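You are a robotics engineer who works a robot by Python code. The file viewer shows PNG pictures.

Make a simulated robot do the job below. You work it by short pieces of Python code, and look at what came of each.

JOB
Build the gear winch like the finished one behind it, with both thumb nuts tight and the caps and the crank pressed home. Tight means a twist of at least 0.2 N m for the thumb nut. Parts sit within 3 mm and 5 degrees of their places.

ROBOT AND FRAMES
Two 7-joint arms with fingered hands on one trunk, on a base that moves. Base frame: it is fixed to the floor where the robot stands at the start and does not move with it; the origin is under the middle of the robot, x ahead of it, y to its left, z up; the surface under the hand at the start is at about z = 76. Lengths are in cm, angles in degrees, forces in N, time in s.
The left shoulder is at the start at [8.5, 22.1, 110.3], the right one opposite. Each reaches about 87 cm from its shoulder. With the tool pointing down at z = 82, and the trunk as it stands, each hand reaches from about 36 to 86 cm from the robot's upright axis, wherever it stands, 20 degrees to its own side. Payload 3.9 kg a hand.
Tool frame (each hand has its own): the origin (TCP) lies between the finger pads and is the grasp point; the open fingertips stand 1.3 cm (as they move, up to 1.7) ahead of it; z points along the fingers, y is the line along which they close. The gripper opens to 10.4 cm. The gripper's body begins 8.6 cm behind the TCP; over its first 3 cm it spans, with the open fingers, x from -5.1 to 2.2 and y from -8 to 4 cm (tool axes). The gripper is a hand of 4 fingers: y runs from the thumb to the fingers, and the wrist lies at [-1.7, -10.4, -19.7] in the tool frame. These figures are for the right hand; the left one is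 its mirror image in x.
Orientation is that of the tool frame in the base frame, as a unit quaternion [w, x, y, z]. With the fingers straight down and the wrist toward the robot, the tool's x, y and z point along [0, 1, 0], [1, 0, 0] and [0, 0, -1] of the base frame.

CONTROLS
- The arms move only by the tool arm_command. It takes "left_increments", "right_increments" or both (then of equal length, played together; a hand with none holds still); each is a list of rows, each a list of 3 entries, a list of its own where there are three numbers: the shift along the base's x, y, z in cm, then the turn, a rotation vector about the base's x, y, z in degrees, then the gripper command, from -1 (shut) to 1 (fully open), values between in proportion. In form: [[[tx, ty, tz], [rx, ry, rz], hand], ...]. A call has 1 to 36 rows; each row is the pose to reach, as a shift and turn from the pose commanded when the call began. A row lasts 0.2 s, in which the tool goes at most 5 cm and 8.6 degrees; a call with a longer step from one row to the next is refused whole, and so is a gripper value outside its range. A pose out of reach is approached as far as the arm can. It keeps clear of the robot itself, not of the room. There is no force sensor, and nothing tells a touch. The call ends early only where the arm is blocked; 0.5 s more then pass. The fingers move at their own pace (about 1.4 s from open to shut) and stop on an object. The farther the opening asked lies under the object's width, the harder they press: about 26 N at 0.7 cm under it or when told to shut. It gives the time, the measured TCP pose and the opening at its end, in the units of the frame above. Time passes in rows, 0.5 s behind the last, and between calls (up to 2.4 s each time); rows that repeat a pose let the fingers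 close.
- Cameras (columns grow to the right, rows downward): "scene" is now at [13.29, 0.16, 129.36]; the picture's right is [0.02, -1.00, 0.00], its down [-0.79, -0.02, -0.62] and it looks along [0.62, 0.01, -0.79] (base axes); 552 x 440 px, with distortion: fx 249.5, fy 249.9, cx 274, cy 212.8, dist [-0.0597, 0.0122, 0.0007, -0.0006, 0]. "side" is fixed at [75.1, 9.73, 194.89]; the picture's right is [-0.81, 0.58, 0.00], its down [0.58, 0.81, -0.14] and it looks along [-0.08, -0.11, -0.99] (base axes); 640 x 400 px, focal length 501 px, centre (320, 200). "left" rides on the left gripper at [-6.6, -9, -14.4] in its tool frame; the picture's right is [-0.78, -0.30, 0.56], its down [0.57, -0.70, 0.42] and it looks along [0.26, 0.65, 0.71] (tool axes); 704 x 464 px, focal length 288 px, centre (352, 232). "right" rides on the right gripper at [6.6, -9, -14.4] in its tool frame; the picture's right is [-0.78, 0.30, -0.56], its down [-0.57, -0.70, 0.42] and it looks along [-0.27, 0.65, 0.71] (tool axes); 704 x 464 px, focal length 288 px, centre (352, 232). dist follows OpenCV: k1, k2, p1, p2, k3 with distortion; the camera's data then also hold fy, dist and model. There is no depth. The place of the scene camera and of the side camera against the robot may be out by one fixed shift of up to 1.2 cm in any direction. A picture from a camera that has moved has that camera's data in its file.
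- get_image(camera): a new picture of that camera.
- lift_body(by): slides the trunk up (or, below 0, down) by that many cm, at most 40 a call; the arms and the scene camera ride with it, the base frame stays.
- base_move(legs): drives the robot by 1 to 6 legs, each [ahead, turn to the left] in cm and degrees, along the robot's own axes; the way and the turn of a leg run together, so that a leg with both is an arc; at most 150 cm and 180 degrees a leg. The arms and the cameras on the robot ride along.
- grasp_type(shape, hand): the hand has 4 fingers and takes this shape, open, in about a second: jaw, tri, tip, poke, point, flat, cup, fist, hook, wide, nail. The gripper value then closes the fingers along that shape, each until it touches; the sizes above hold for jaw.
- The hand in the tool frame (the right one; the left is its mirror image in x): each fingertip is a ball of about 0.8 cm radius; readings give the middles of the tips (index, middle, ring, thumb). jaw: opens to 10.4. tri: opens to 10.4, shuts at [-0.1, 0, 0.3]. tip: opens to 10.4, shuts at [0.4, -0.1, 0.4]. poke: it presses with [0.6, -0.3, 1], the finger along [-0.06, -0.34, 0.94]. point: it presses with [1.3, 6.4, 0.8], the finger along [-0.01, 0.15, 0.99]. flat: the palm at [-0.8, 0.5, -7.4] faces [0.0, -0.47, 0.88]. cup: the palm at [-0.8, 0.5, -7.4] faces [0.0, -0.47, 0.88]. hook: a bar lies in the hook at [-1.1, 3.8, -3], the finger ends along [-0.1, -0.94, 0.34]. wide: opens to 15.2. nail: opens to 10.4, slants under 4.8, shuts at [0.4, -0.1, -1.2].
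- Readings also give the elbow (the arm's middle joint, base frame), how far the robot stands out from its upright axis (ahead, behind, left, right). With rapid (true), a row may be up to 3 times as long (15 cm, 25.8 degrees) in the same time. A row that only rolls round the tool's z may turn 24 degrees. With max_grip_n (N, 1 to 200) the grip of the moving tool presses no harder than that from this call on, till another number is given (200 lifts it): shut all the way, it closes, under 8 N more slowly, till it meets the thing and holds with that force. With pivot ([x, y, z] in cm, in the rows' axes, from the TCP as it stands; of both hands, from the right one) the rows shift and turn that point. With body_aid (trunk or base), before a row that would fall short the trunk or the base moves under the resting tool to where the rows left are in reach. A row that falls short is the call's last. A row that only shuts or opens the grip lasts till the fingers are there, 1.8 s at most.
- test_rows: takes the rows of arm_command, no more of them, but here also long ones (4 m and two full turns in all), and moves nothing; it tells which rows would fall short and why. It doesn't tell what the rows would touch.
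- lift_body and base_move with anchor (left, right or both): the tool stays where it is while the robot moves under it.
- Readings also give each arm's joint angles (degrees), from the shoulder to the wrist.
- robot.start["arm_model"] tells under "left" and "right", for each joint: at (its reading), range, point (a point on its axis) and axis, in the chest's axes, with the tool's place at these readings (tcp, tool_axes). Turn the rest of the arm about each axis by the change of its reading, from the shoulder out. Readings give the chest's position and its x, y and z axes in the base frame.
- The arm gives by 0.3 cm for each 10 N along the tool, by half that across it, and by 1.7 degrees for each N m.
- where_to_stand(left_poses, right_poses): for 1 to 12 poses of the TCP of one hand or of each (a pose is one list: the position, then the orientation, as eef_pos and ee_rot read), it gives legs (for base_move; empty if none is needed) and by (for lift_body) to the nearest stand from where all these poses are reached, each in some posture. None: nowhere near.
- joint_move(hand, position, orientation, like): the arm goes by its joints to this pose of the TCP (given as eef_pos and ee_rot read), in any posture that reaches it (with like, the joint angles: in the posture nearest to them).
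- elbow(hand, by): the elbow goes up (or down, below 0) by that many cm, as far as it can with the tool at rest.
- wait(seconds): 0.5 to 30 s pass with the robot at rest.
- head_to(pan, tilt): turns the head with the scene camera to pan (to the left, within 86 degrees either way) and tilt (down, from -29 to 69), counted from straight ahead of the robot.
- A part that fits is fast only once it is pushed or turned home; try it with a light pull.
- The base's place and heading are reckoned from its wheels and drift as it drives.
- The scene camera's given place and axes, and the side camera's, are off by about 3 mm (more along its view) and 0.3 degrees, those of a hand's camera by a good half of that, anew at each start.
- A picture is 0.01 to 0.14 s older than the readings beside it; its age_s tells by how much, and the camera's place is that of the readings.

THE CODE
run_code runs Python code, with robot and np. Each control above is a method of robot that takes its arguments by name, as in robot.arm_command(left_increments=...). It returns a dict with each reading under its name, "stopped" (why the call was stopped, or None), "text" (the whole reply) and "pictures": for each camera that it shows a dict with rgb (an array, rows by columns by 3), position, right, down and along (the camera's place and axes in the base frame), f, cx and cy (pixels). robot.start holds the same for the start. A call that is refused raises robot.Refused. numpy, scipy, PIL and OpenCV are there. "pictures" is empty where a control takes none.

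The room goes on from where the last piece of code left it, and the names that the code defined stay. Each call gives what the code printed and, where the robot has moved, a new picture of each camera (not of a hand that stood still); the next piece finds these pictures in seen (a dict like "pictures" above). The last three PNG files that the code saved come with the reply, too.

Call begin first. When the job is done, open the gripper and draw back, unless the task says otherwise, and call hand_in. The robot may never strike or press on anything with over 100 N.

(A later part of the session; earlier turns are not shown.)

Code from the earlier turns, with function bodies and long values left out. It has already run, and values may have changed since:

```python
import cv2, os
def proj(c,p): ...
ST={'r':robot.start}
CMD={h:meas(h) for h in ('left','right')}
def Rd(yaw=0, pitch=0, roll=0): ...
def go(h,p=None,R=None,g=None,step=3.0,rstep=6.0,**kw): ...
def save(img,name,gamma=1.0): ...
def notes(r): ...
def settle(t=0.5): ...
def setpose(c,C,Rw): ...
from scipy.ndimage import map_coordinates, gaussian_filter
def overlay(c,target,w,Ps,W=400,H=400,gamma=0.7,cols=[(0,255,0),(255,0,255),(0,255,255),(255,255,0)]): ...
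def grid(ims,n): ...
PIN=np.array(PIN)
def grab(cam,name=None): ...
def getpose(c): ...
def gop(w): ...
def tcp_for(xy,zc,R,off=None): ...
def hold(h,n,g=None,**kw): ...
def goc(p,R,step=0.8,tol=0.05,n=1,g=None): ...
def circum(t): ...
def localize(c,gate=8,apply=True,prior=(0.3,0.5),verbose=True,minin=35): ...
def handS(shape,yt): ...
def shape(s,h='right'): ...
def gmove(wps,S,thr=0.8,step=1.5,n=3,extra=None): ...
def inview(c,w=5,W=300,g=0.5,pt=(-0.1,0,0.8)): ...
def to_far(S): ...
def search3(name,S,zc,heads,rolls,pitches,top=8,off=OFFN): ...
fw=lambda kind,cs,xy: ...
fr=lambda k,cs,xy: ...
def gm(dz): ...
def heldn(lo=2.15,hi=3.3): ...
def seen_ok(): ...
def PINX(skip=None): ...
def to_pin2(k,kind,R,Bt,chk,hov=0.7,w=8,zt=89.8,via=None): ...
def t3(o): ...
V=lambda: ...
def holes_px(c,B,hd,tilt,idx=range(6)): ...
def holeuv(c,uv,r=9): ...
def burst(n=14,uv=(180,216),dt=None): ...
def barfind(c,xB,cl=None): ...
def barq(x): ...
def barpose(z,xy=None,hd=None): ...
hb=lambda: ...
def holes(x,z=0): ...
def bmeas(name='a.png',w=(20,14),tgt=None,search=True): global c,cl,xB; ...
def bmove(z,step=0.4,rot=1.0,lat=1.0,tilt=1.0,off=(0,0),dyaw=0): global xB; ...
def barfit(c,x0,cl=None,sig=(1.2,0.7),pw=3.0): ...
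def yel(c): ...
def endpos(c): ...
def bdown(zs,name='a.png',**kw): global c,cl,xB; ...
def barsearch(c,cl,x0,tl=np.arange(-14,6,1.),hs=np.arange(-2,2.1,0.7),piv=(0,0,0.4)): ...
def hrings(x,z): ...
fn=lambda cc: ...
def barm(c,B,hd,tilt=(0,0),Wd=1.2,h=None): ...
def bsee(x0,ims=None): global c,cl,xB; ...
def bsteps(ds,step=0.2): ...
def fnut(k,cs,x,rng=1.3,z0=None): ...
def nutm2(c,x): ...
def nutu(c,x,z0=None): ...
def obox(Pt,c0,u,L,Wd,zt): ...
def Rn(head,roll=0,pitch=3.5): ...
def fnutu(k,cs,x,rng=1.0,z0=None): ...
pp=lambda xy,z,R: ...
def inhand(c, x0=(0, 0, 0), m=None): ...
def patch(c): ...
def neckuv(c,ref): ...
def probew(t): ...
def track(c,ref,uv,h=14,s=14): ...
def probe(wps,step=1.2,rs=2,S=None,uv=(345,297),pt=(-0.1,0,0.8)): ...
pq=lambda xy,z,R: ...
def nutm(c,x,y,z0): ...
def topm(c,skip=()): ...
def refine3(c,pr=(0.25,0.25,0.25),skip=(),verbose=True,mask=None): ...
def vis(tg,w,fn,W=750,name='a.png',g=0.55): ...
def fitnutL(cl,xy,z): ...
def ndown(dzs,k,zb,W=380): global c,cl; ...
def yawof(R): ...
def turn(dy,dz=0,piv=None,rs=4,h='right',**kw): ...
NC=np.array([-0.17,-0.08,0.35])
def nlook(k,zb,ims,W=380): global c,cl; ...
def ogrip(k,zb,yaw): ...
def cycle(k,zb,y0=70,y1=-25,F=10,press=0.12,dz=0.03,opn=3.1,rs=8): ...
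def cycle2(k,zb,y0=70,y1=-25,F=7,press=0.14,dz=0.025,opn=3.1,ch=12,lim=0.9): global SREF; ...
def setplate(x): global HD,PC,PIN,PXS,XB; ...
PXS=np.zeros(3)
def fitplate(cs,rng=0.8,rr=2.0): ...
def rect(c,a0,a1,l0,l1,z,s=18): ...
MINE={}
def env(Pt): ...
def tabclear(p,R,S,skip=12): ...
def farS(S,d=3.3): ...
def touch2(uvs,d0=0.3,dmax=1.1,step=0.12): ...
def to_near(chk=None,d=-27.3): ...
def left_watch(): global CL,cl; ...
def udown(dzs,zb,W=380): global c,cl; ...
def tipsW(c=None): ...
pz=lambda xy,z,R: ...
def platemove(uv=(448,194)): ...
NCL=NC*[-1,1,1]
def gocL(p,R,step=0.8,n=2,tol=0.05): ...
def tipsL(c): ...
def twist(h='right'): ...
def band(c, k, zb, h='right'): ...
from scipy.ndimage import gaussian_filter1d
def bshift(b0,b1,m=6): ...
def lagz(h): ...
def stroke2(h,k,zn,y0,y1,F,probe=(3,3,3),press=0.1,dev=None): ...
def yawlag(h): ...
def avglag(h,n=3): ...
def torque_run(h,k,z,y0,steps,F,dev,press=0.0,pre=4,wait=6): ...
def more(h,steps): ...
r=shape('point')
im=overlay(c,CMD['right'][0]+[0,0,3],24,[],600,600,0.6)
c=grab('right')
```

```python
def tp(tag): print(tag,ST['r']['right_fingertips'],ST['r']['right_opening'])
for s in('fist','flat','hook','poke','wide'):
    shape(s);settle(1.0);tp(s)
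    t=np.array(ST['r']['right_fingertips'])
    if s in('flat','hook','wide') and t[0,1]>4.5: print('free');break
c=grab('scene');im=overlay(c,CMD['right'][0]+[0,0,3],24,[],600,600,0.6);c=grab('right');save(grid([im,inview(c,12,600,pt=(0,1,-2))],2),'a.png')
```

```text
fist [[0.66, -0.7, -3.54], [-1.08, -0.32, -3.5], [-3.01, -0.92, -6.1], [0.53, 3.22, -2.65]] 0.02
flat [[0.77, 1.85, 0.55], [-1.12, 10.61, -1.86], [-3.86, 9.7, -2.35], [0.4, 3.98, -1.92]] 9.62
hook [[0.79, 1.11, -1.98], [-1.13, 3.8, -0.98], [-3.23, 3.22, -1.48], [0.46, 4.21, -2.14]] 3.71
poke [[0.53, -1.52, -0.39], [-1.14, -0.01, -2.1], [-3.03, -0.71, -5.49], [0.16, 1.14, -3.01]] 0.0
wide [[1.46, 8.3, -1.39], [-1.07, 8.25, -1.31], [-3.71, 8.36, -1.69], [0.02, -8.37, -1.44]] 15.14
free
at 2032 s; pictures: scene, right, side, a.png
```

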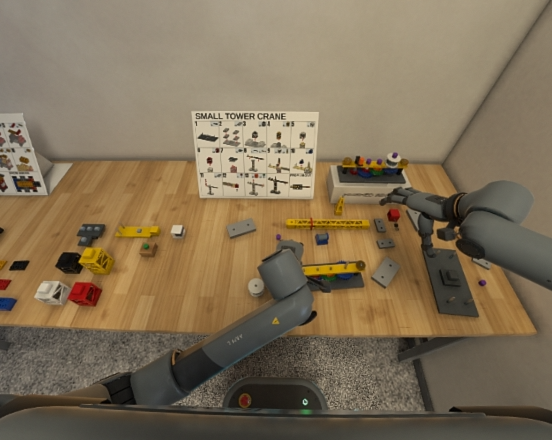

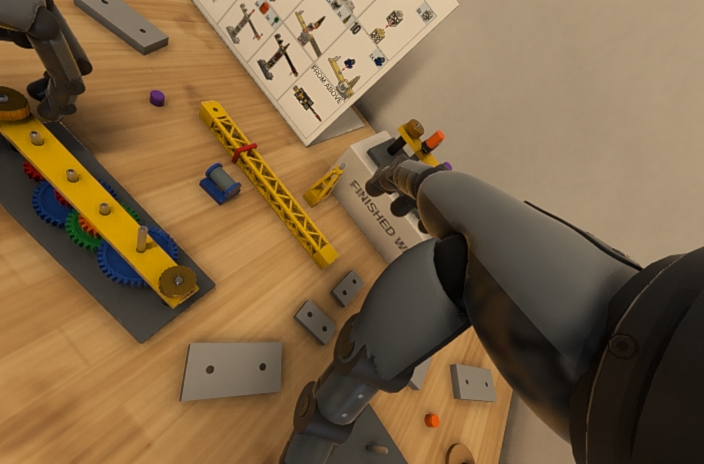

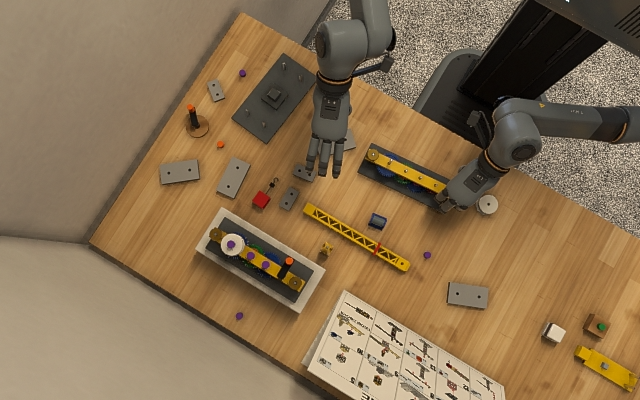

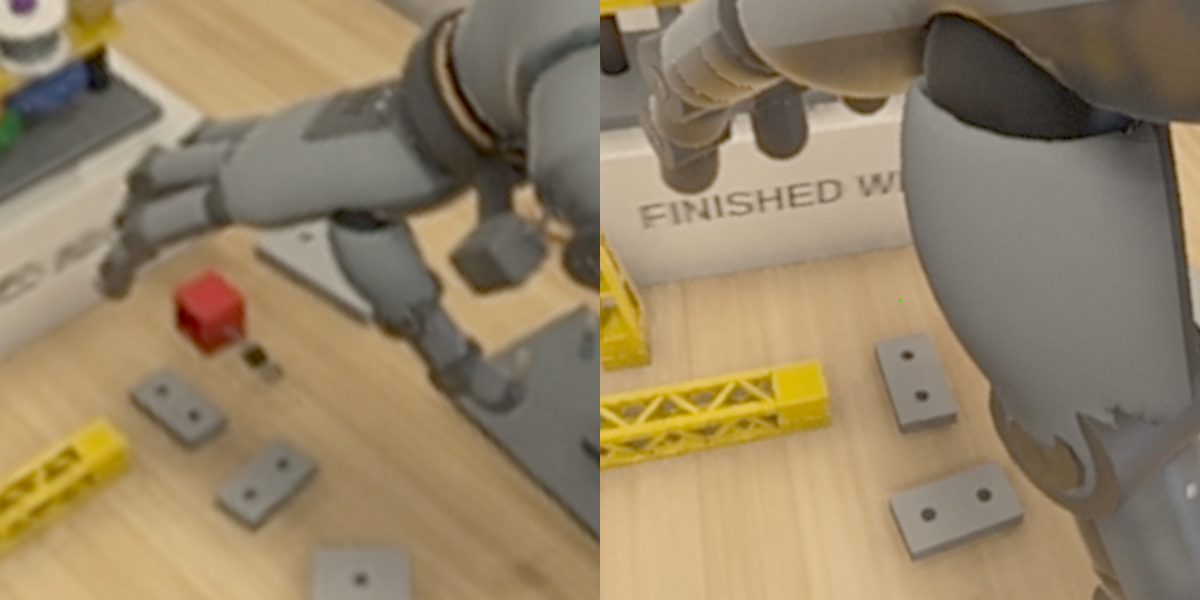

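```python
shape('tri');hold('right',1,gop(3.4),max_grip_n=200);hold('right',2);tp('tri')
R=Rd(25);S=handS('tri',2.6);MINE['nut0']=(PIN[0,:2],1.3,81.6,83.1)
gmove([(tcp_for(PIN[5],87,R,NC),R),(tcp_for(PIN[5],84.5,R,NC),R)],S,thr=0.8,step=1.5);goc(tcp_for(PIN[5],82.6,R,NC),R,step=0.6)
hold('right',1,gop(2.6));hold('right',2);tp('cage');c=grab('right');localize(c);im=inview(c,6,400,pt=(0,0,0.3));SREF=grab('side')
def torque_run(h,k,z,y0,steps,w,dev,pre=4,wait=3,idle=None,stop=0.62):
    nc=NC if h=='right' else NCL;R=CMD[h][1]
    hold(h,1,gop(3.1));hold(h,1);go(h,np.r_[PIN[k,:2]-dev[:2],z]-R.apply(nc),R);turn(y0+pre-yawof(R),piv=nc,rs=8,h=h);turn(-pre,piv=nc,rs=2,h=h)
    if w:
        hold(h,1,gop(w),max_grip_n=200);o=[]
        for i in range(wait): hold(h,3);o.append(ST['r'][h+'_opening'])
        print('opening',o)
    L=[];ims=[];b=None;hi=0
    for i,d in enumerate([0]+list(steps)):
        if d: turn(-d,piv=nc,h=h,rs=3)
        c,e=yawlag(h);L.append(e);b1=band(c,k,0,h);t=ST['r'][h+'_fingertips']
        if w:
            ex_=e[2]-(np.median(idle[1:,2]) if idle is not None else 0);hi=hi+1 if ex_>stop else 0
            print('yaw %.0f'%yawof(CMD[h][1]),e.round(2),'extra %.2f'%ex_,'shift',bshift(b,b1) if b is not None else '','twist',twist(h),'r %.2f'%circum(t)[1],'open',ST['r'][h+'_opening'],platemove((400,176)));ims.append(inview(c,5,300,pt=(0,0,0.3)))
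            if hi>=3 or circum(t)[1]<1.42 or abs(twist(h))>0.7: break
        b=b1
    return np.array(L),ims
DEVL=np.array([-0.12,0.06]);steps=[3]*12
L0L,_=torque_run('left',0,82.5,20,steps,0,DEVL);print('idle',L0L[:,2].round(2),L0L[:,3:].mean(0));save(grid([im,inview(grab('left'),6,400,pt=(0,0,0.3))],2),'a.png')
```

```text
tri [[0.91, 2.5, 0.43], [-1.09, 2.43, 0.4], [-2.97, -0.65, -5.43], [0.07, -2.6, 0.3]] 3.13
min clear 1.71 now (np.float64(1.6209586693034304), 'pin5', np.int64(10))
loc right inl 136 / 189 tcp dev [ 0.109  0.072 -0.009] rot [-0.168  0.231  0.154]
loc right inl 143 / 197 tcp dev [ 0.201  0.041 -0.047] rot [-0.18   0.232  0.132]
cage [[0.9, 2.05, 0.36], [-1.08, 2.16, 0.3], [-3.0, -0.73, -5.42], [0.0, -2.16, 0.3]] 2.62
loc right inl 129 / 184 tcp dev [ 0.155  0.062 -0.014] rot [-0.199  0.221  0.122]
idle [ 0.02 -0.1   0.04 -0.03 -0.11 -0.04 -0.16 -0.04  0.05 -0.18 -0.01 -0.23 -0.03] [-0.128  0.057  0.029]
at 2053 s; pictures: scene, right, left, side, a.png
```

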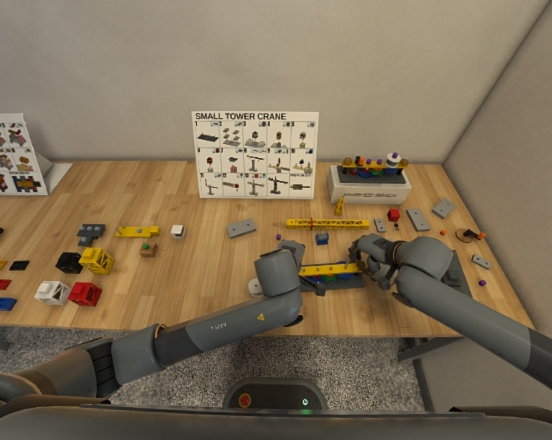

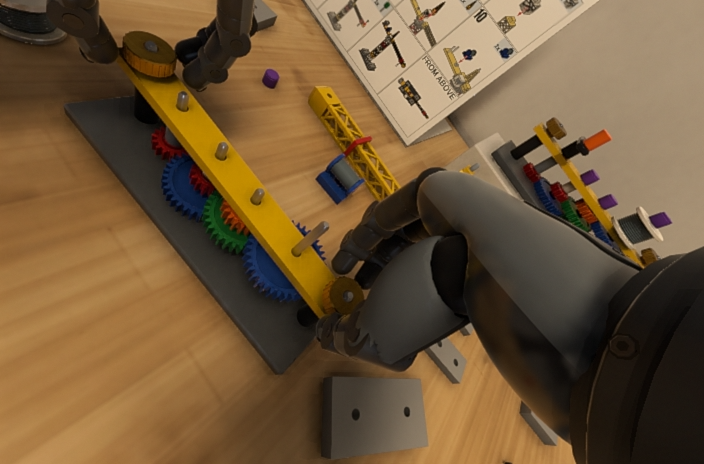

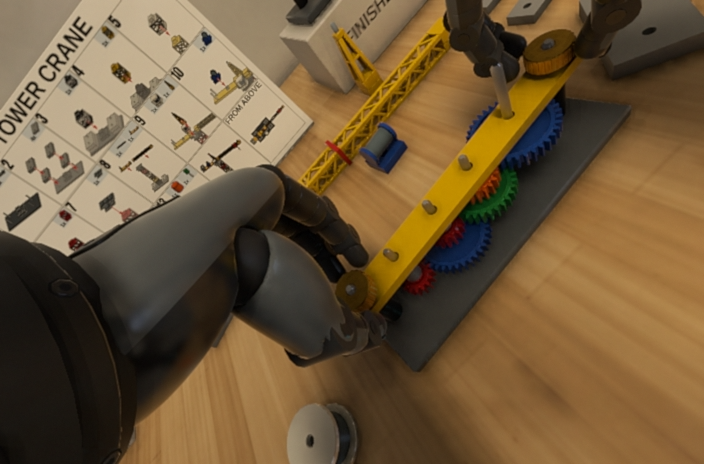

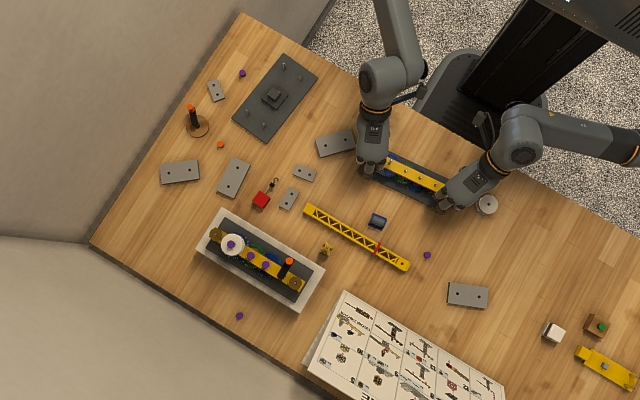

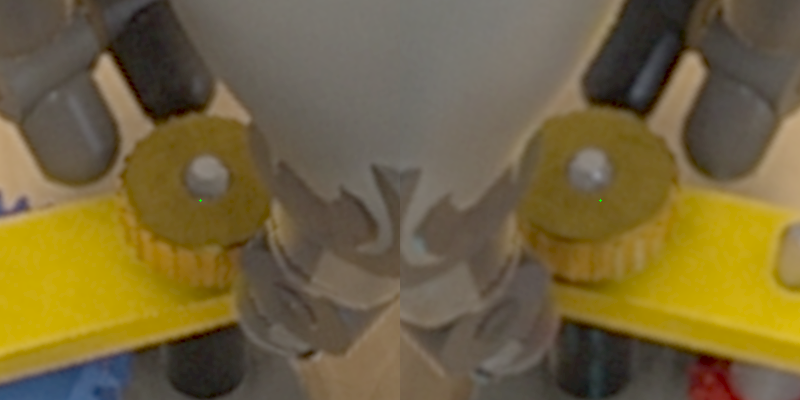

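```python
L1L,ims=torque_run('left',0,82.5,20,steps,1.4,DEVL,idle=L0L)
while len(ims)%7: ims.append(ims[0]*0)
save(grid([cv2.resize(i,(260,260)) for i in ims],7),'a.png')
```

```text
opening [1.81, 1.54, 1.48]
yaw 20 [-0.16 -0.04  0.05 -0.08 -0.29  0.18] extra 0.09 shift  twist 0.38 r 1.64 open 1.48 [0.17 0.  ]
yaw 17 [-0.39 -0.22  0.24 -0.14 -0.17  0.19] extra 0.28 shift (3.5, 0.4) twist 0.29 r 1.70 open 1.51 [0.17 0.  ]
yaw 14 [-0.04  0.13 -0.07 -0.19 -0.17  0.18] extra -0.03 shift (-4.0, 0.87) twist 0.4 r 1.70 open 1.52 [0.17 0.  ]
yaw 11 [-0.15 -0.12  0.05 -0.19 -0.1   0.14] extra 0.09 shift (-2.5, 0.92) twist 0.45 r 1.80 open 1.56 [0.17 0.  ]
yaw 8 [-0.22 -0.29  0.17 -0.13 -0.11  0.02] extra 0.20 shift (-2.0, 0.96) twist 0.38 r 1.75 open 1.56 [0.17 0.  ]
yaw 5 [-0.03 -0.19  0.14 -0.23 -0.1   0.12] extra 0.17 shift (-4.0, 0.88) twist 0.45 r 1.72 open 1.5 [0.17 0.  ]
yaw 2 [-0.07  0.26  0.02 -0.19 -0.11  0.14] extra 0.06 shift (-2.5, 0.95) twist 0.52 r 1.77 open 1.47 [0.17 0.  ]
yaw -1 [-0.09  0.34  0.   -0.21 -0.04  0.09] extra 0.04 shift (-5.0, 0.93) twist 0.43 r 1.70 open 1.51 [0.17 0.  ]
yaw -4 [-0.02  0.24  0.08 -0.24 -0.03  0.07] extra 0.11 shift (-4.0, 0.98) twist 0.48 r 1.70 open 1.52 [0.17 0.  ]
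yaw -7 [ 0.02 -0.01  0.05 -0.26 -0.11  0.21] extra 0.09 shift (-2.5, 0.79) twist 0.27 r 1.67 open 1.68 [0.17 0.  ]
yaw -10 [-0.12 -0.1   0.05 -0.22 -0.15  0.08] extra 0.09 shift (-0.5, 0.59) twist 0.27 r 1.56 open 1.44 [0.17 0.  ]
yaw -13 [-0.26 -0.08  0.11 -0.26 -0.1   0.21] extra 0.15 shift (-1.0, 0.81) twist 0.31 r 1.74 open 1.58 [0.17 0.  ]
yaw -16 [-0.42 -0.14  0.21 -0.29 -0.1   0.19] extra 0.24 shift (-2.0, 0.71) twist 0.47 r 1.69 open 1.51 [0.17 0.  ]
at 2069 s; pictures: scene, left, side, a.png
```

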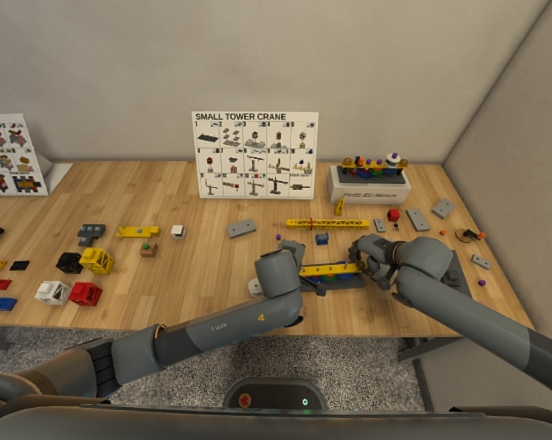

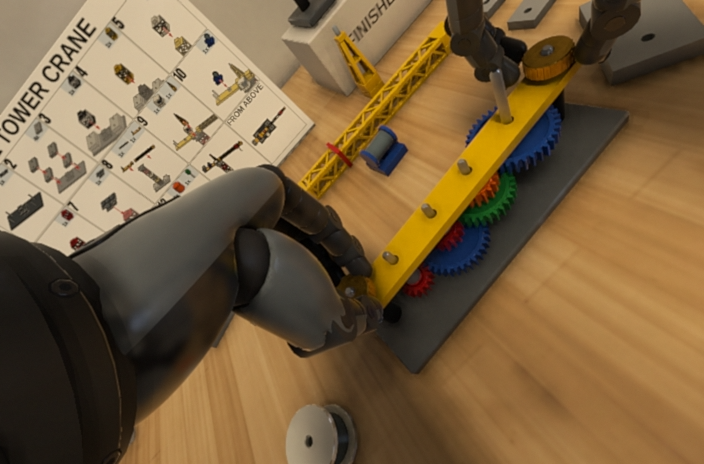

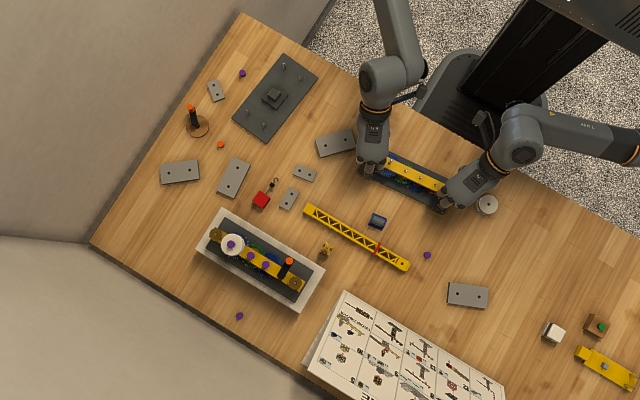

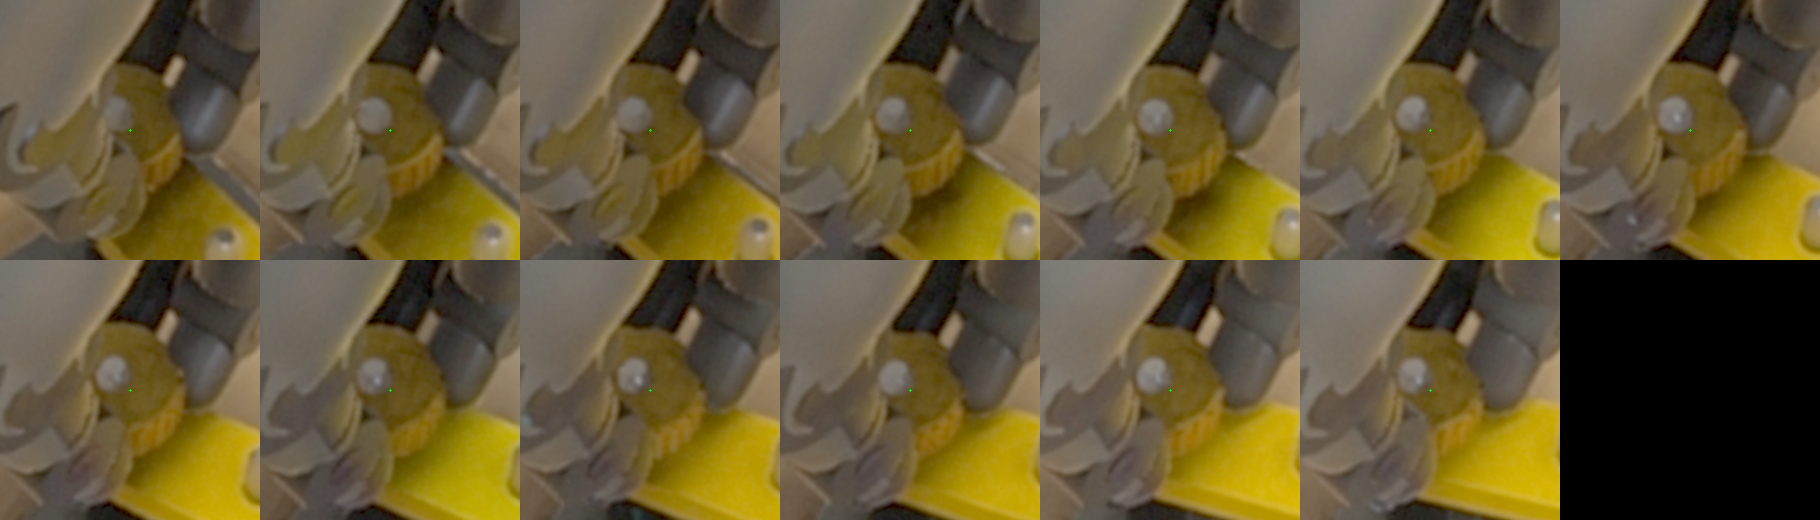

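```python
c=grab('right');localize(c);fitplate([c],0.2,1);print(PIN[0],PIN[5])
L1L,ims=torque_run('left',0,82.5,20,steps,0.7,DEVL,idle=L0L,wait=4)
while len(ims)%7: ims.append(ims[0]*0)
save(grid([cv2.resize(i,(260,260)) for i in ims],7),'a.png')
c=grab('right');localize(c);save(overlay(c,np.r_[PIN[0,:2],82.5],8,[],700,700,0.5),'b.png')
```

```text
loc right inl 150 / 206 tcp dev [0.098 0.021 0.056] rot [-0.175  0.269  0.136]
plate [-0.957 -0.732 -6.508] score 244
[43.027 -4.684 83.3  ] [ 44.499 -23.663  83.3  ]
opening [1.86, 1.81, 1.81, 1.81]
yaw 20 [ 0.11 -0.15 -0.34 -0.26 -0.17  0.12] extra -0.30 shift  twist -0.18 r 1.96 open 1.81 [0.17 0.  ]
yaw 17 [ 0.09 -0.24  0.06 -0.28 -0.13  0.12] extra 0.10 shift (-6.0, 0.42) twist -0.06 r 1.93 open 1.8 [0.17 0.  ]
yaw 14 [ 0.07 -0.21  0.15 -0.27 -0.09  0.1 ] extra 0.19 shift (-3.5, 0.98) twist 0.1 r 1.61 open 1.56 [0.17 0.  ]
yaw 11 [ 0.1   0.18  0.24 -0.25 -0.03  0.17] extra 0.27 shift (-3.5, 0.95) twist 0.09 r 1.59 open 1.39 [0.17 0.  ]
yaw 8 [ 0.15  0.16  0.37 -0.21 -0.06  0.17] extra 0.41 shift (0.5, 0.94) twist 0.09 r 1.59 open 1.38 [0.17 0.  ]
yaw 5 [ 0.06 -0.1   0.15 -0.22  0.05  0.12] extra 0.19 shift (0.0, 0.98) twist 0.09 r 1.59 open 1.38 [0.17 0.  ]
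yaw 2 [ 0.01 -0.15  0.53 -0.28  0.    0.16] extra 0.57 shift (5.5, 0.49) twist 0.09 r 1.59 open 1.38 [0.17 0.  ]
yaw -1 [ 0.05  0.04  0.07 -0.29  0.03  0.15] extra 0.11 shift (-5.0, 0.42) twist 0.09 r 1.59 open 1.38 [0.17 0.  ]
yaw -4 [ 0.09  0.04  0.47 -0.27  0.03  0.13] extra 0.51 shift (-0.5, 0.97) twist 0.09 r 1.59 open 1.38 [0.17 0.  ]
yaw -7 [ 0.07 -0.07  0.41 -0.25  0.02  0.1 ] extra 0.45 shift (0.5, 0.95) twist 0.09 r 1.59 open 1.36 [0.17 0.  ]
yaw -10 [ 0.1  -0.02  0.26 -0.29  0.05  0.2 ] extra 0.30 shift (0.5, 0.96) twist 0.0 r 1.59 open 1.36 [0.17 0.  ]
yaw -13 [ 0.08  0.21 -0.07 -0.31  0.01  0.17] extra -0.03 shift (6.0, 0.92) twist -0.11 r 1.62 open 1.35 [0.17 0.  ]
yaw -16 [-0.26  0.19  0.16 -0.31  0.06  0.15] extra 0.20 shift (-4.5, 0.94) twist -0.0 r 1.63 open 1.48 [0.17 0.  ]
loc right inl 142 / 213 tcp dev [0.098 0.064 0.008] rot [-0.185  0.194  0.124]
at 2084 s; pictures: scene, side, a.png, b.png
```

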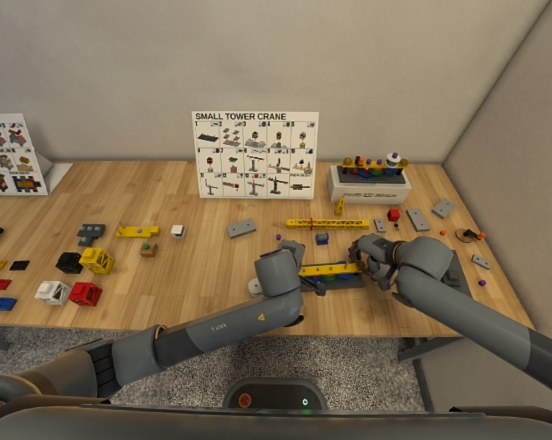

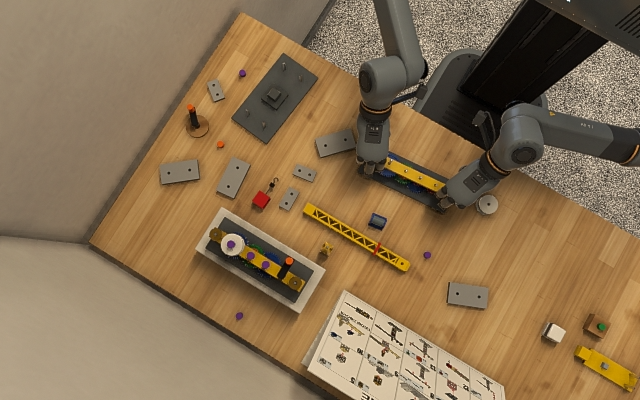

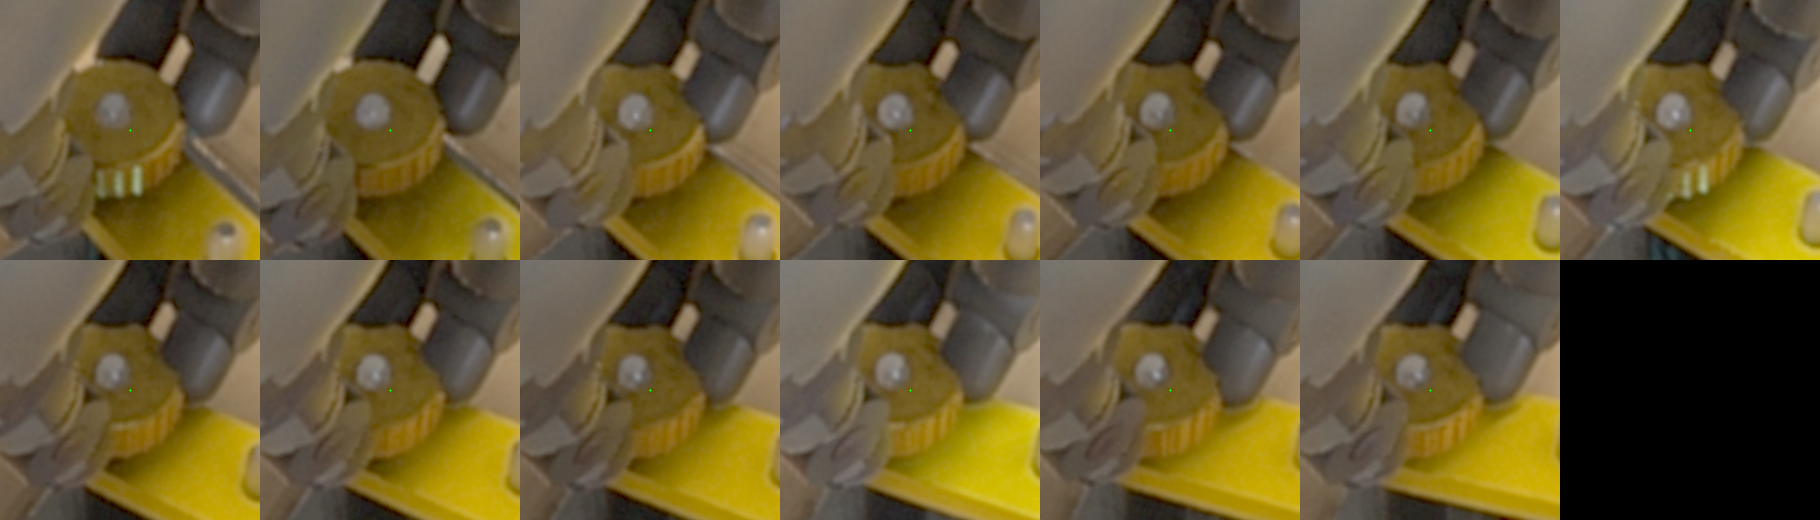

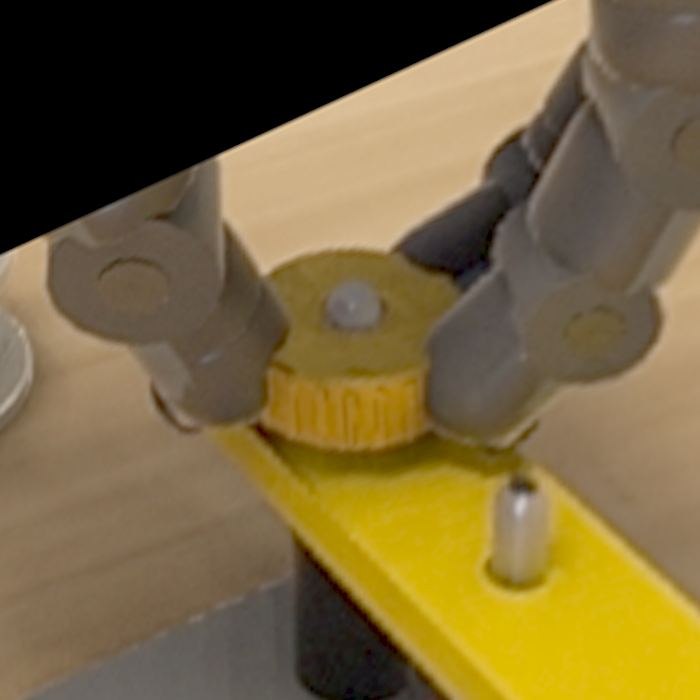

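```python
def bandW(c,k):
    d=np.array(c['position'])[:2]-PIN[k,:2];a=np.arctan2(d[1],d[0])+np.radians(np.arange(-45,45,0.5));out=0
    for z in(82.3,82.45,82.6,82.75):
        uv=proj(c,np.c_[PIN[k,0]+1.3*np.cos(a),PIN[k,1]+1.3*np.sin(a),np.full(len(a),z)]);out=out+map_coordinates(c['rgb'][...,0].astype(float),[uv[:,1],uv[:,0]],order=3)
    return out/4
def bshiftW(b0,b1,m=6):
    f=lambda b:b-gaussian_filter1d(b,10);a,b=f(b0),f(b1);i0,i1=45,135
    r,k=max((np.corrcoef(a[i0:i1],b[i0+k:i1+k])[0,1],k*0.5) for k in range(-2*m,2*m+1));return k,round(float(r),2)
def torque_run2(h,k,z,y0,steps,w,dev,idle,pre=4,wait=3,stop=0.65):
    nc=NC if h=='right' else NCL;R=CMD[h][1];oh='left' if h=='right' else 'right'
    hold(h,1,gop(3.1));hold(h,1);go(h,np.r_[PIN[k,:2]-dev[:2],z]-R.apply(nc),R);turn(y0+pre-yawof(R),piv=nc,rs=8,h=h);turn(-pre,piv=nc,rs=2,h=h)
    hold(h,1,gop(w),max_grip_n=200);o=[]
    for i in range(wait): hold(h,3);o.append(ST['r'][h+'_opening'])
    print('opening',o);co=grab(oh);localize(co,verbose=False);Po=getpose(co)
    L=[];BW=[];b=None;hi=0;tot=0
    for i,d in enumerate([0]+list(steps)):
        if d: turn(-d,piv=nc,h=h,rs=3)
        c,e=yawlag(h);L.append(e);co=grab(oh);setpose(co,*Po);b1=bandW(co,k);BW.append(b1);t=ST['r'][h+'_fingertips']
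        ex_=e[2]-idle;hi=hi+1 if ex_>stop else 0;s=bshiftW(b,b1) if b is not None else (0,1);tot+=s[0]
        print('yaw %.0f'%yawof(CMD[h][1]),'dev',e[3:].round(2),'extra %.2f'%ex_,'nut turned',s,tot,'twist',twist(h),'r %.2f'%circum(t)[1],'open',ST['r'][h+'_opening'])
        if hi>=3 or circum(t)[1]<1.4 or abs(twist(h))>0.7: break
        b=b1
    BW=np.array(BW);return np.array(L),cv2.resize(np.clip((BW-gaussian_filter1d(BW,10,axis=1))*6+128,0,255).astype(np.uint8),None,fx=4,fy=14,interpolation=cv2.INTER_NEAREST)
DEVL=np.array([-0.22,0.0])
L,im=torque_run2('left',0,82.5,17,[3]*9,0.7,DEVL,-0.05);save(im,'a.png');print(platemove((400,176)))
```

```text
opening [1.33, 1.33, 1.33]
yaw 17 dev [-0.22  0.01  0.09] extra -0.14 nut turned (0, 1) 0 twist 0.02 r 1.55 open 1.33
yaw 14 dev [-0.19  0.    0.1 ] extra 0.36 nut turned (1.5, 0.93) 1.5 twist 0.1 r 1.52 open 1.33
yaw 11 dev [-0.18  0.03  0.11] extra 0.21 nut turned (0.0, 0.98) 1.5 twist 0.1 r 1.52 open 1.33
yaw 8 dev [-0.14  0.04  0.01] extra 0.09 nut turned (-2.5, 0.92) -1.0 twist 0.26 r 1.58 open 1.34
yaw 5 dev [-0.18  0.01  0.07] extra 0.74 nut turned (-4.0, 0.88) -5.0 twist 0.25 r 1.52 open 1.28
yaw 2 dev [-0.2   0.05  0.1 ] extra -0.08 nut turned (-5.0, 0.86) -10.0 twist 0.25 r 1.52 open 1.33
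yaw -1 dev [-0.21  0.    0.15] extra 0.29 nut turned (-1.5, 0.96) -11.5 twist 0.06 r 1.51 open 1.3
yaw -4 dev [-0.21  0.06  0.18] extra 0.50 nut turned (-0.5, 0.98) -12.0 twist 0.16 r 1.55 open 1.3
yaw -7 dev [-0.21  0.06  0.15] extra 0.08 nut turned (-6.0, 0.92) -18.0 twist 0.07 r 1.48 open 1.34
yaw -10 dev [-0.24  0.06  0.17] extra 0.24 nut turned (-3.0, 0.96) -21.0 twist 0.07 r 1.48 open 1.34
[0.17 0.  ]
at 2098 s; pictures: scene, left, side, a.png
```

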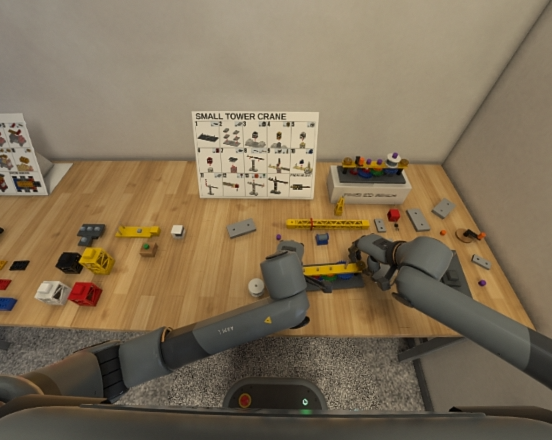

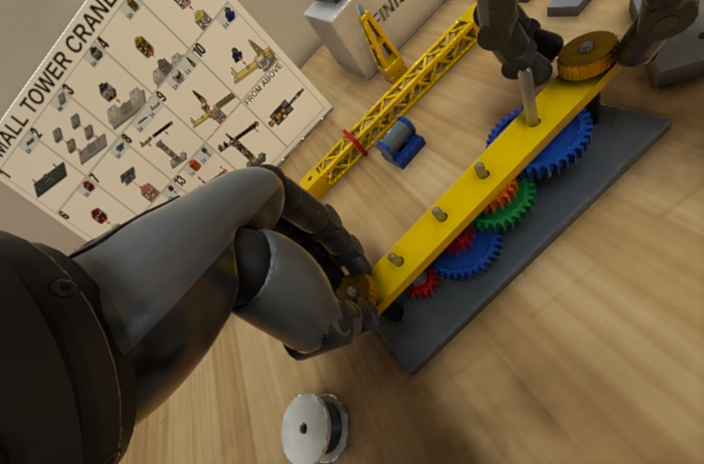

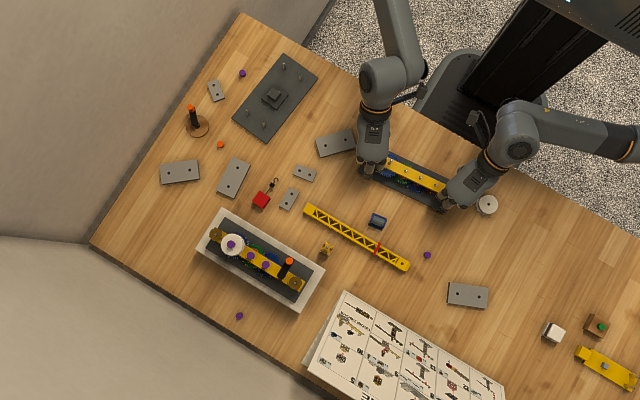

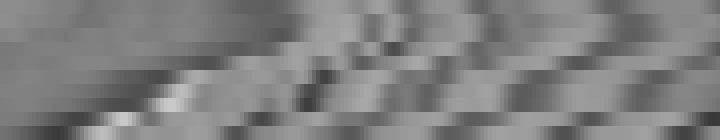

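```python
import inspect
L,im=torque_run2('left',0,82.5,17,[3]*9,0.7,DEVL,-0.05)
from PIL import Image
Image.fromarray(im).save('band.png')
```

```text
opening [1.73, 1.72, 1.72]
yaw 17 dev [-0.29 -0.12  0.07] extra 0.04 nut turned (0, 1) 0 twist 0.2 r 1.92 open 1.72
yaw 14 dev [-0.24 -0.11  0.1 ] extra 0.04 nut turned (-0.5, 0.44) -0.5 twist 0.18 r 1.57 open 1.58
yaw 11 dev [-0.24 -0.06  0.1 ] extra 0.45 nut turned (0.0, 0.95) -0.5 twist 0.32 r 1.50 open 1.43
yaw 8 dev [-0.17 -0.05  0.  ] extra 0.43 nut turned (0.0, 0.97) -0.5 twist 0.39 r 1.49 open 1.42
yaw 5 dev [-0.21 -0.02  0.02] extra 0.48 nut turned (1.0, 0.97) 0.5 twist 0.48 r 1.49 open 1.42
yaw 2 dev [-0.21 -0.01  0.06] extra 0.55 nut turned (-4.5, 0.84) -4.0 twist 0.48 r 1.49 open 1.44
yaw -1 dev [-0.18 -0.02 -0.05] extra 0.21 nut turned (-2.0, 0.99) -6.0 twist 0.48 r 1.49 open 1.44
yaw -4 dev [-0.24  0.03  0.1 ] extra 0.47 nut turned (-3.5, 0.96) -9.5 twist 0.48 r 1.49 open 1.44
yaw -7 dev [-0.32 -0.03  0.14] extra 0.07 nut turned (2.5, 0.61) -7.0 twist 0.42 r 1.46 open 1.29
yaw -10 dev [-0.28 -0.02  0.1 ] extra 0.33 nut turned (-2.5, 0.58) -9.5 twist 0.49 r 1.42 open 1.14
at 2110 s; pictures: scene, side, band.png
```

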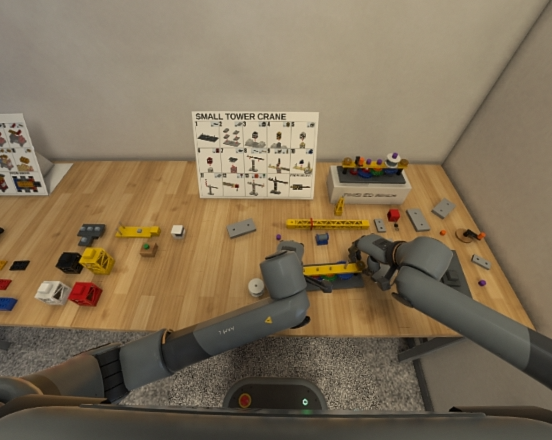

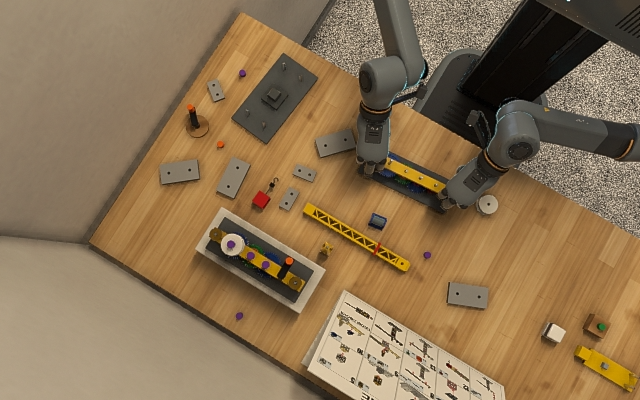

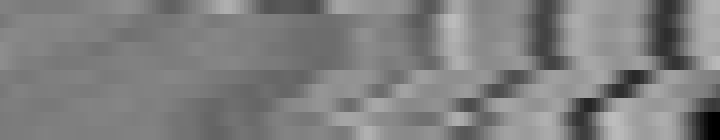

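```python
L,im=torque_run2('left',0,82.5,17,[3]*8,0.7,DEVL,-0.05)
Image.fromarray(im).save('band.png')
Image.fromarray(grab('left')['rgb']).save('l.png');Image.fromarray(grab('right')['rgb']).save('r.png')
```

```text
opening [1.59, 1.59, 1.59]
yaw 17 dev [-0.3  -0.18  0.12] extra -0.18 nut turned (0, 1) 0 twist 0.05 r 1.56 open 1.59
yaw 14 dev [-0.3  -0.18  0.12] extra 0.30 nut turned (-0.5, 0.96) -0.5 twist 0.09 r 1.50 open 1.58
yaw 11 dev [-0.31 -0.14  0.13] extra 0.57 nut turned (0.5, 0.99) 0.0 twist 0.16 r 1.52 open 1.6
yaw 8 dev [-0.31 -0.15  0.11] extra 0.35 nut turned (0.5, 0.98) 0.5 twist 0.32 r 1.51 open 1.59
yaw 5 dev [-0.34 -0.08  0.13] extra 0.36 nut turned (-4.0, 0.82) -3.5 twist 0.32 r 1.51 open 1.59
yaw 2 dev [-0.34 -0.12  0.11] extra 0.08 nut turned (1.5, 0.68) -2.0 twist 0.29 r 1.60 open 1.6
yaw -1 dev [-0.37 -0.08  0.12] extra 0.46 nut turned (-3.5, 0.95) -5.5 twist 0.29 r 1.60 open 1.59
yaw -4 dev [-0.4  -0.07  0.17] extra 0.43 nut turned (-1.5, 0.93) -7.0 twist 0.15 r 1.55 open 1.59
yaw -7 dev [-0.41 -0.07  0.17] extra 0.42 nut turned (-4.0, 0.92) -11.0 twist 0.19 r 1.48 open 1.53
at 2122 s; pictures: scene, left, side, band.png, l.png, r.png
```

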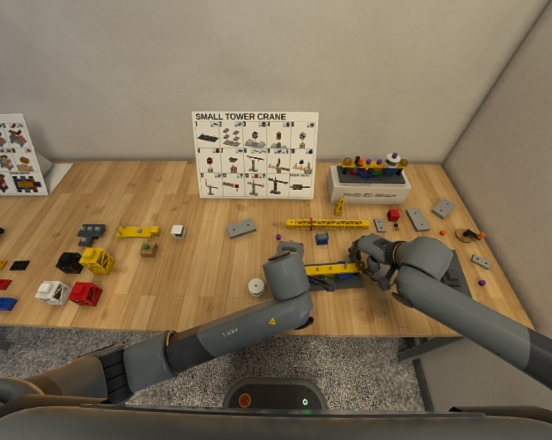

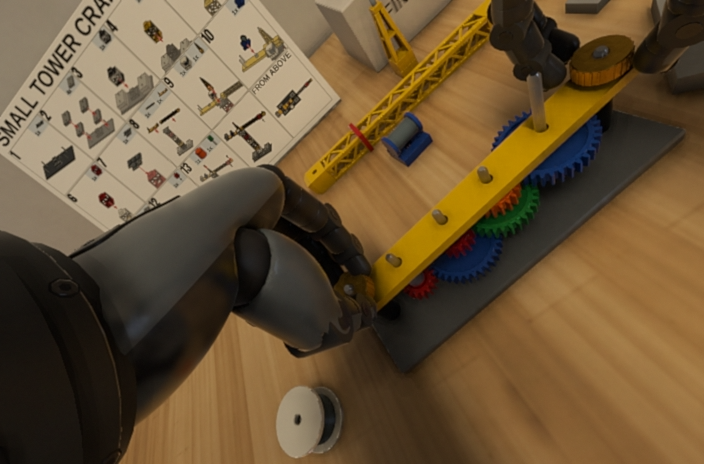

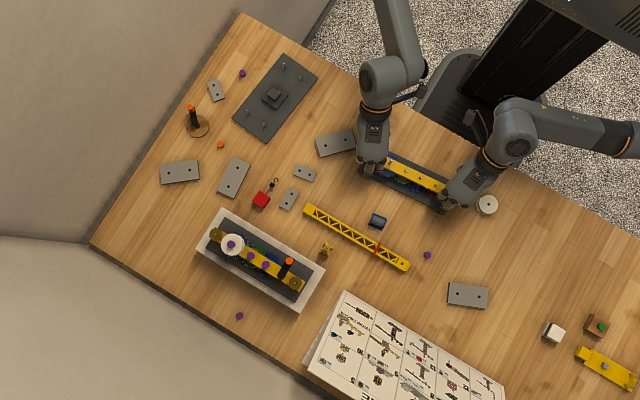

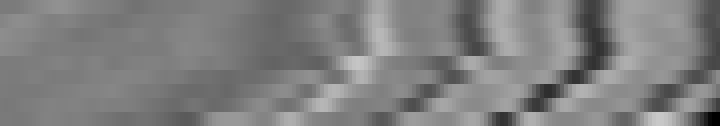

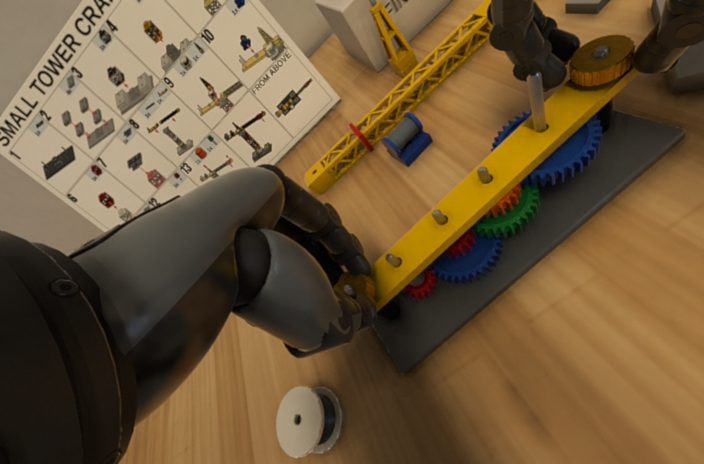

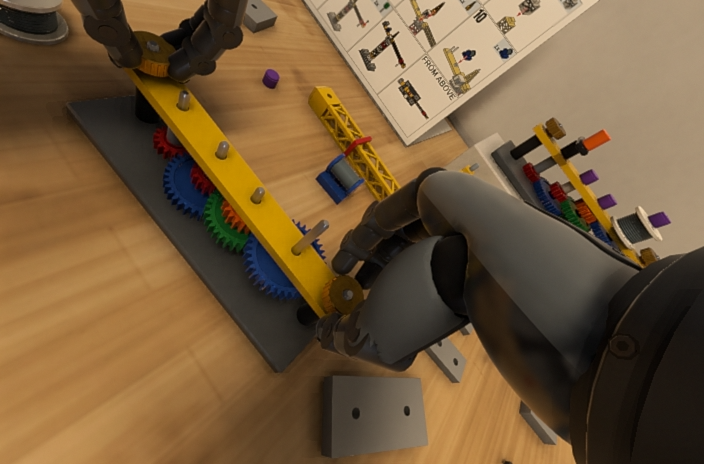

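```python
x_old=PXS.copy()
c=grab('right');localize(c);cl=grab('left');localize(cl)
x=fitplate([c,cl],0.6,2.0);setplate(x);print(x-x_old,PIN)
```

```text
loc right inl 138 / 186 tcp dev [0.062 0.031 0.039] rot [-0.199  0.18   0.114]
loc left inl 172 / 205 tcp dev [-0.404 -0.065  0.164] rot [-0.142  0.237  0.367]
plate [-0.93  -0.667 -6.691] score 474
[ 0.027  0.066 -0.183] [[ 43.084  -4.616  83.3  ]
 [ 43.307  -7.797  82.75 ]
 [ 43.593 -11.672  82.75 ]
 [ 43.867 -15.25   82.75 ]
 [ 44.177 -19.432  85.65 ]
 [ 44.495 -23.6    83.3  ]]
at 2122 s; pictures: none, as the robot has not moved
```

```python
ims=[]
for i in range(2):
    L,im=torque_run2('left',0,82.5,17,[3]*9,0.7,np.array([-0.24,-0.05]),-0.05);ims.append(im)
save(np.vstack(ims),'band.png')
```

```text
opening [1.29, 1.21, 1.25]
yaw 17 dev [-0.33 -0.27  0.06] extra -0.07 nut turned (0, 1) 0 twist 0.45 r 1.45 open 1.25
yaw 14 dev [-0.37 -0.22  0.07] extra 0.01 nut turned (-0.5, 0.83) -0.5 twist 0.45 r 1.45 open 1.26
yaw 11 dev [-0.36 -0.2   0.06] extra 0.49 nut turned (0.5, 0.92) 0.0 twist 0.46 r 1.48 open 1.26
yaw 8 dev [-0.34 -0.21  0.1 ] extra 0.40 nut turned (-1.0, 0.87) -1.0 twist 0.47 r 1.49 open 1.24
yaw 5 dev [-0.31 -0.18  0.07] extra 0.34 nut turned (-1.5, 0.94) -2.5 twist 0.51 r 1.42 open 1.24
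yaw 2 dev [-0.31 -0.31  0.11] extra 0.20 nut turned (-6.0, 0.92) -8.5 twist 0.24 r 1.48 open 1.25
yaw -1 dev [-0.4  -0.39  0.18] extra 0.18 nut turned (-0.5, 0.94) -9.0 twist 0.22 r 1.39 open 1.3
opening [1.45, 1.4, 1.39]
yaw 17 dev [-0.13 -0.05  0.12] extra 0.01 nut turned (0, 1) 0 twist 0.13 r 1.67 open 1.39
yaw 14 dev [-0.13 -0.05  0.11] extra 0.31 nut turned (1.0, 0.95) 1.0 twist 0.14 r 1.65 open 1.4
yaw 11 dev [-0.13 -0.07  0.07] extra 0.52 nut turned (-1.0, 0.95) 0.0 twist 0.29 r 1.67 open 1.38
yaw 8 dev [-0.11 -0.1   0.06] extra 0.45 nut turned (0.0, 0.97) 0.0 twist 0.29 r 1.67 open 1.36
yaw 5 dev [-0.21 -0.04  0.14] extra 0.62 nut turned (-1.0, 0.91) -1.0 twist 0.29 r 1.69 open 1.37
yaw 2 dev [-0.14 -0.01 -0.03] extra 0.48 nut turned (-3.0, 0.91) -4.0 twist 0.29 r 1.69 open 1.37
yaw -1 dev [-0.17 -0.04  0.17] extra 0.38 nut turned (-5.0, 0.95) -9.0 twist 0.3 r 1.67 open 1.37
yaw -4 dev [-0.15 -0.02  0.07] extra 0.35 nut turned (-4.5, 0.96) -13.5 twist 0.18 r 1.62 open 1.37
yaw -7 dev [-0.2   0.01  0.18] extra 0.47 nut turned (-1.0, 0.69) -14.5 twist 0.21 r 1.61 open 1.41
yaw -10 dev [-0.2  -0.    0.16] extra 0.47 nut turned (-4.0, 0.96) -18.5 twist 0.21 r 1.61 open 1.41
at 2146 s; pictures: scene, side, band.png
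```

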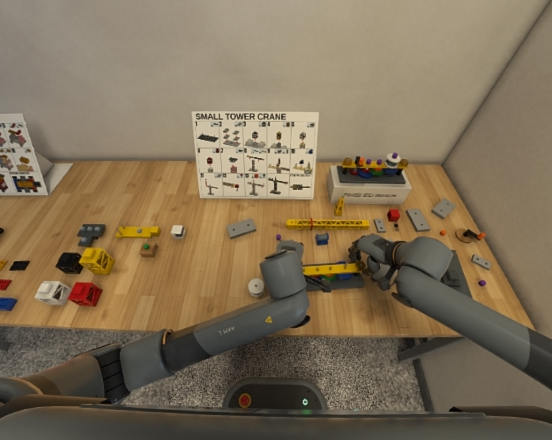

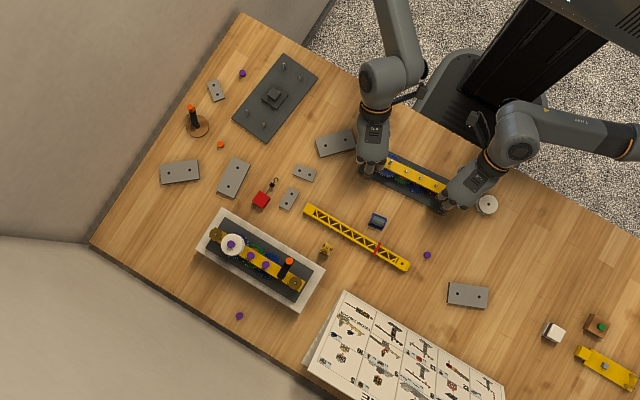

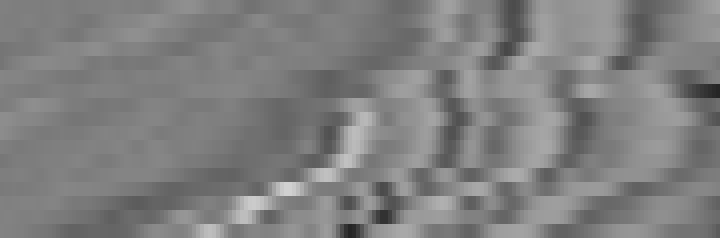

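```python
import contextlib,io
def strokeL(w=0.7,dev=np.array([-0.22,-0.02]),n=9,z=82.5,h='left',k=0,y0=17,idle=-0.05):
    buf=io.StringIO()
    with contextlib.redirect_stdout(buf): L,im=torque_run2(h,k,z,y0,[3]*n,w,dev,idle,stop=0.75)
    ls=buf.getvalue().strip().split('\n')
    print(ls[0]);print(' extra',(L[:,2]-idle).round(2),'\n dz',L[:,5].round(2),'\n turned',[l.split('nut turned')[1].split('twist')[0].strip() for l in ls[1:]][-1],[l.split('nut turned (')[1].split(',')[0] for l in ls[1:]],'\n',ls[-1])
    return im
ims=[strokeL() for i in range(3)]
save(np.vstack(ims),'band.png')
c=grab('right');localize(c);cl=grab('left');localize(cl)
x_old=PXS.copy();x=fitplate([c,cl],0.4,1.0);setplate(x);print(x-x_old)
save(np.hstack([overlay(c,np.r_[PIN[0,:2],82.3],6,[]),overlay(cl,np.r_[PIN[5,:2],82.3],6,[])]),'n.png')
```

```text
opening [1.37, 1.2, 1.09]
 extra [-0.41 -0.02  0.12  0.19  0.43  0.37  0.16  0.39 -0.25 -0.07] 
 dz [0.13 0.14 0.16 0.09 0.18 0.2  0.22 0.23 0.24 0.16] 
 turned (-1.0, 0.92) -20.0 ['0', '-3.0', '-2.0', '-4.0', '-4.0', '-3.0', '-6.0', '5.0', '-2.0', '-1.0'] 
 yaw -10 dev [-0.29 -0.2   0.16] extra -0.07 nut turned (-1.0, 0.92) -20.0 twist 0.45 r 1.50 open 1.07
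opening [1.2, 1.19, 1.11]
 extra [-0.25  0.28  0.31  0.32  0.51  0.33  0.32  0.79  0.74  0.7 ] 
 dz [0.1  0.16 0.13 0.12 0.08 0.09 0.2  0.16 0.15 0.17] 
 turned (1.0, 0.71) -0.5 ['0', '-0.5', '0.0', '-0.5', '-0.5', '1.0', '-1.0', '-0.5', '0.5', '1.0'] 
 yaw -10 dev [-0.25  0.09  0.17] extra 0.70 nut turned (1.0, 0.71) -0.5 twist -0.38 r 1.62 open 1.03
opening [1.22, 1.21, 1.21]
 extra [-0.15  0.05  0.09  0.3   0.35  0.04  0.21  0.12  0.23 -0.2 ] 
 dz [ 0.07  0.08  0.09  0.11  0.02 -0.07  0.12  0.21  0.25  0.11] 
 turned (6.0, 0.66) -4.5 ['0', '1.0', '-0.5', '-1.0', '1.0', '-6.0', '-1.0', '-0.5', '-3.5', '6.0'] 
 yaw -10 dev [-0.34 -0.29  0.11] extra -0.20 nut turned (6.0, 0.66) -4.5 twist 0.49 r 1.53 open 1.16
loc right inl 143 / 203 tcp dev [ 0.103 -0.015 -0.005] rot [-0.174  0.223  0.075]
loc left inl 190 / 228 tcp dev [-0.368 -0.26   0.164] rot [-0.366  0.033 -0.298]
plate [-0.953 -0.592 -6.415] score 469
[-0.023  0.075  0.276]
at 2187 s; pictures: scene, left, side, band.png, n.png
```

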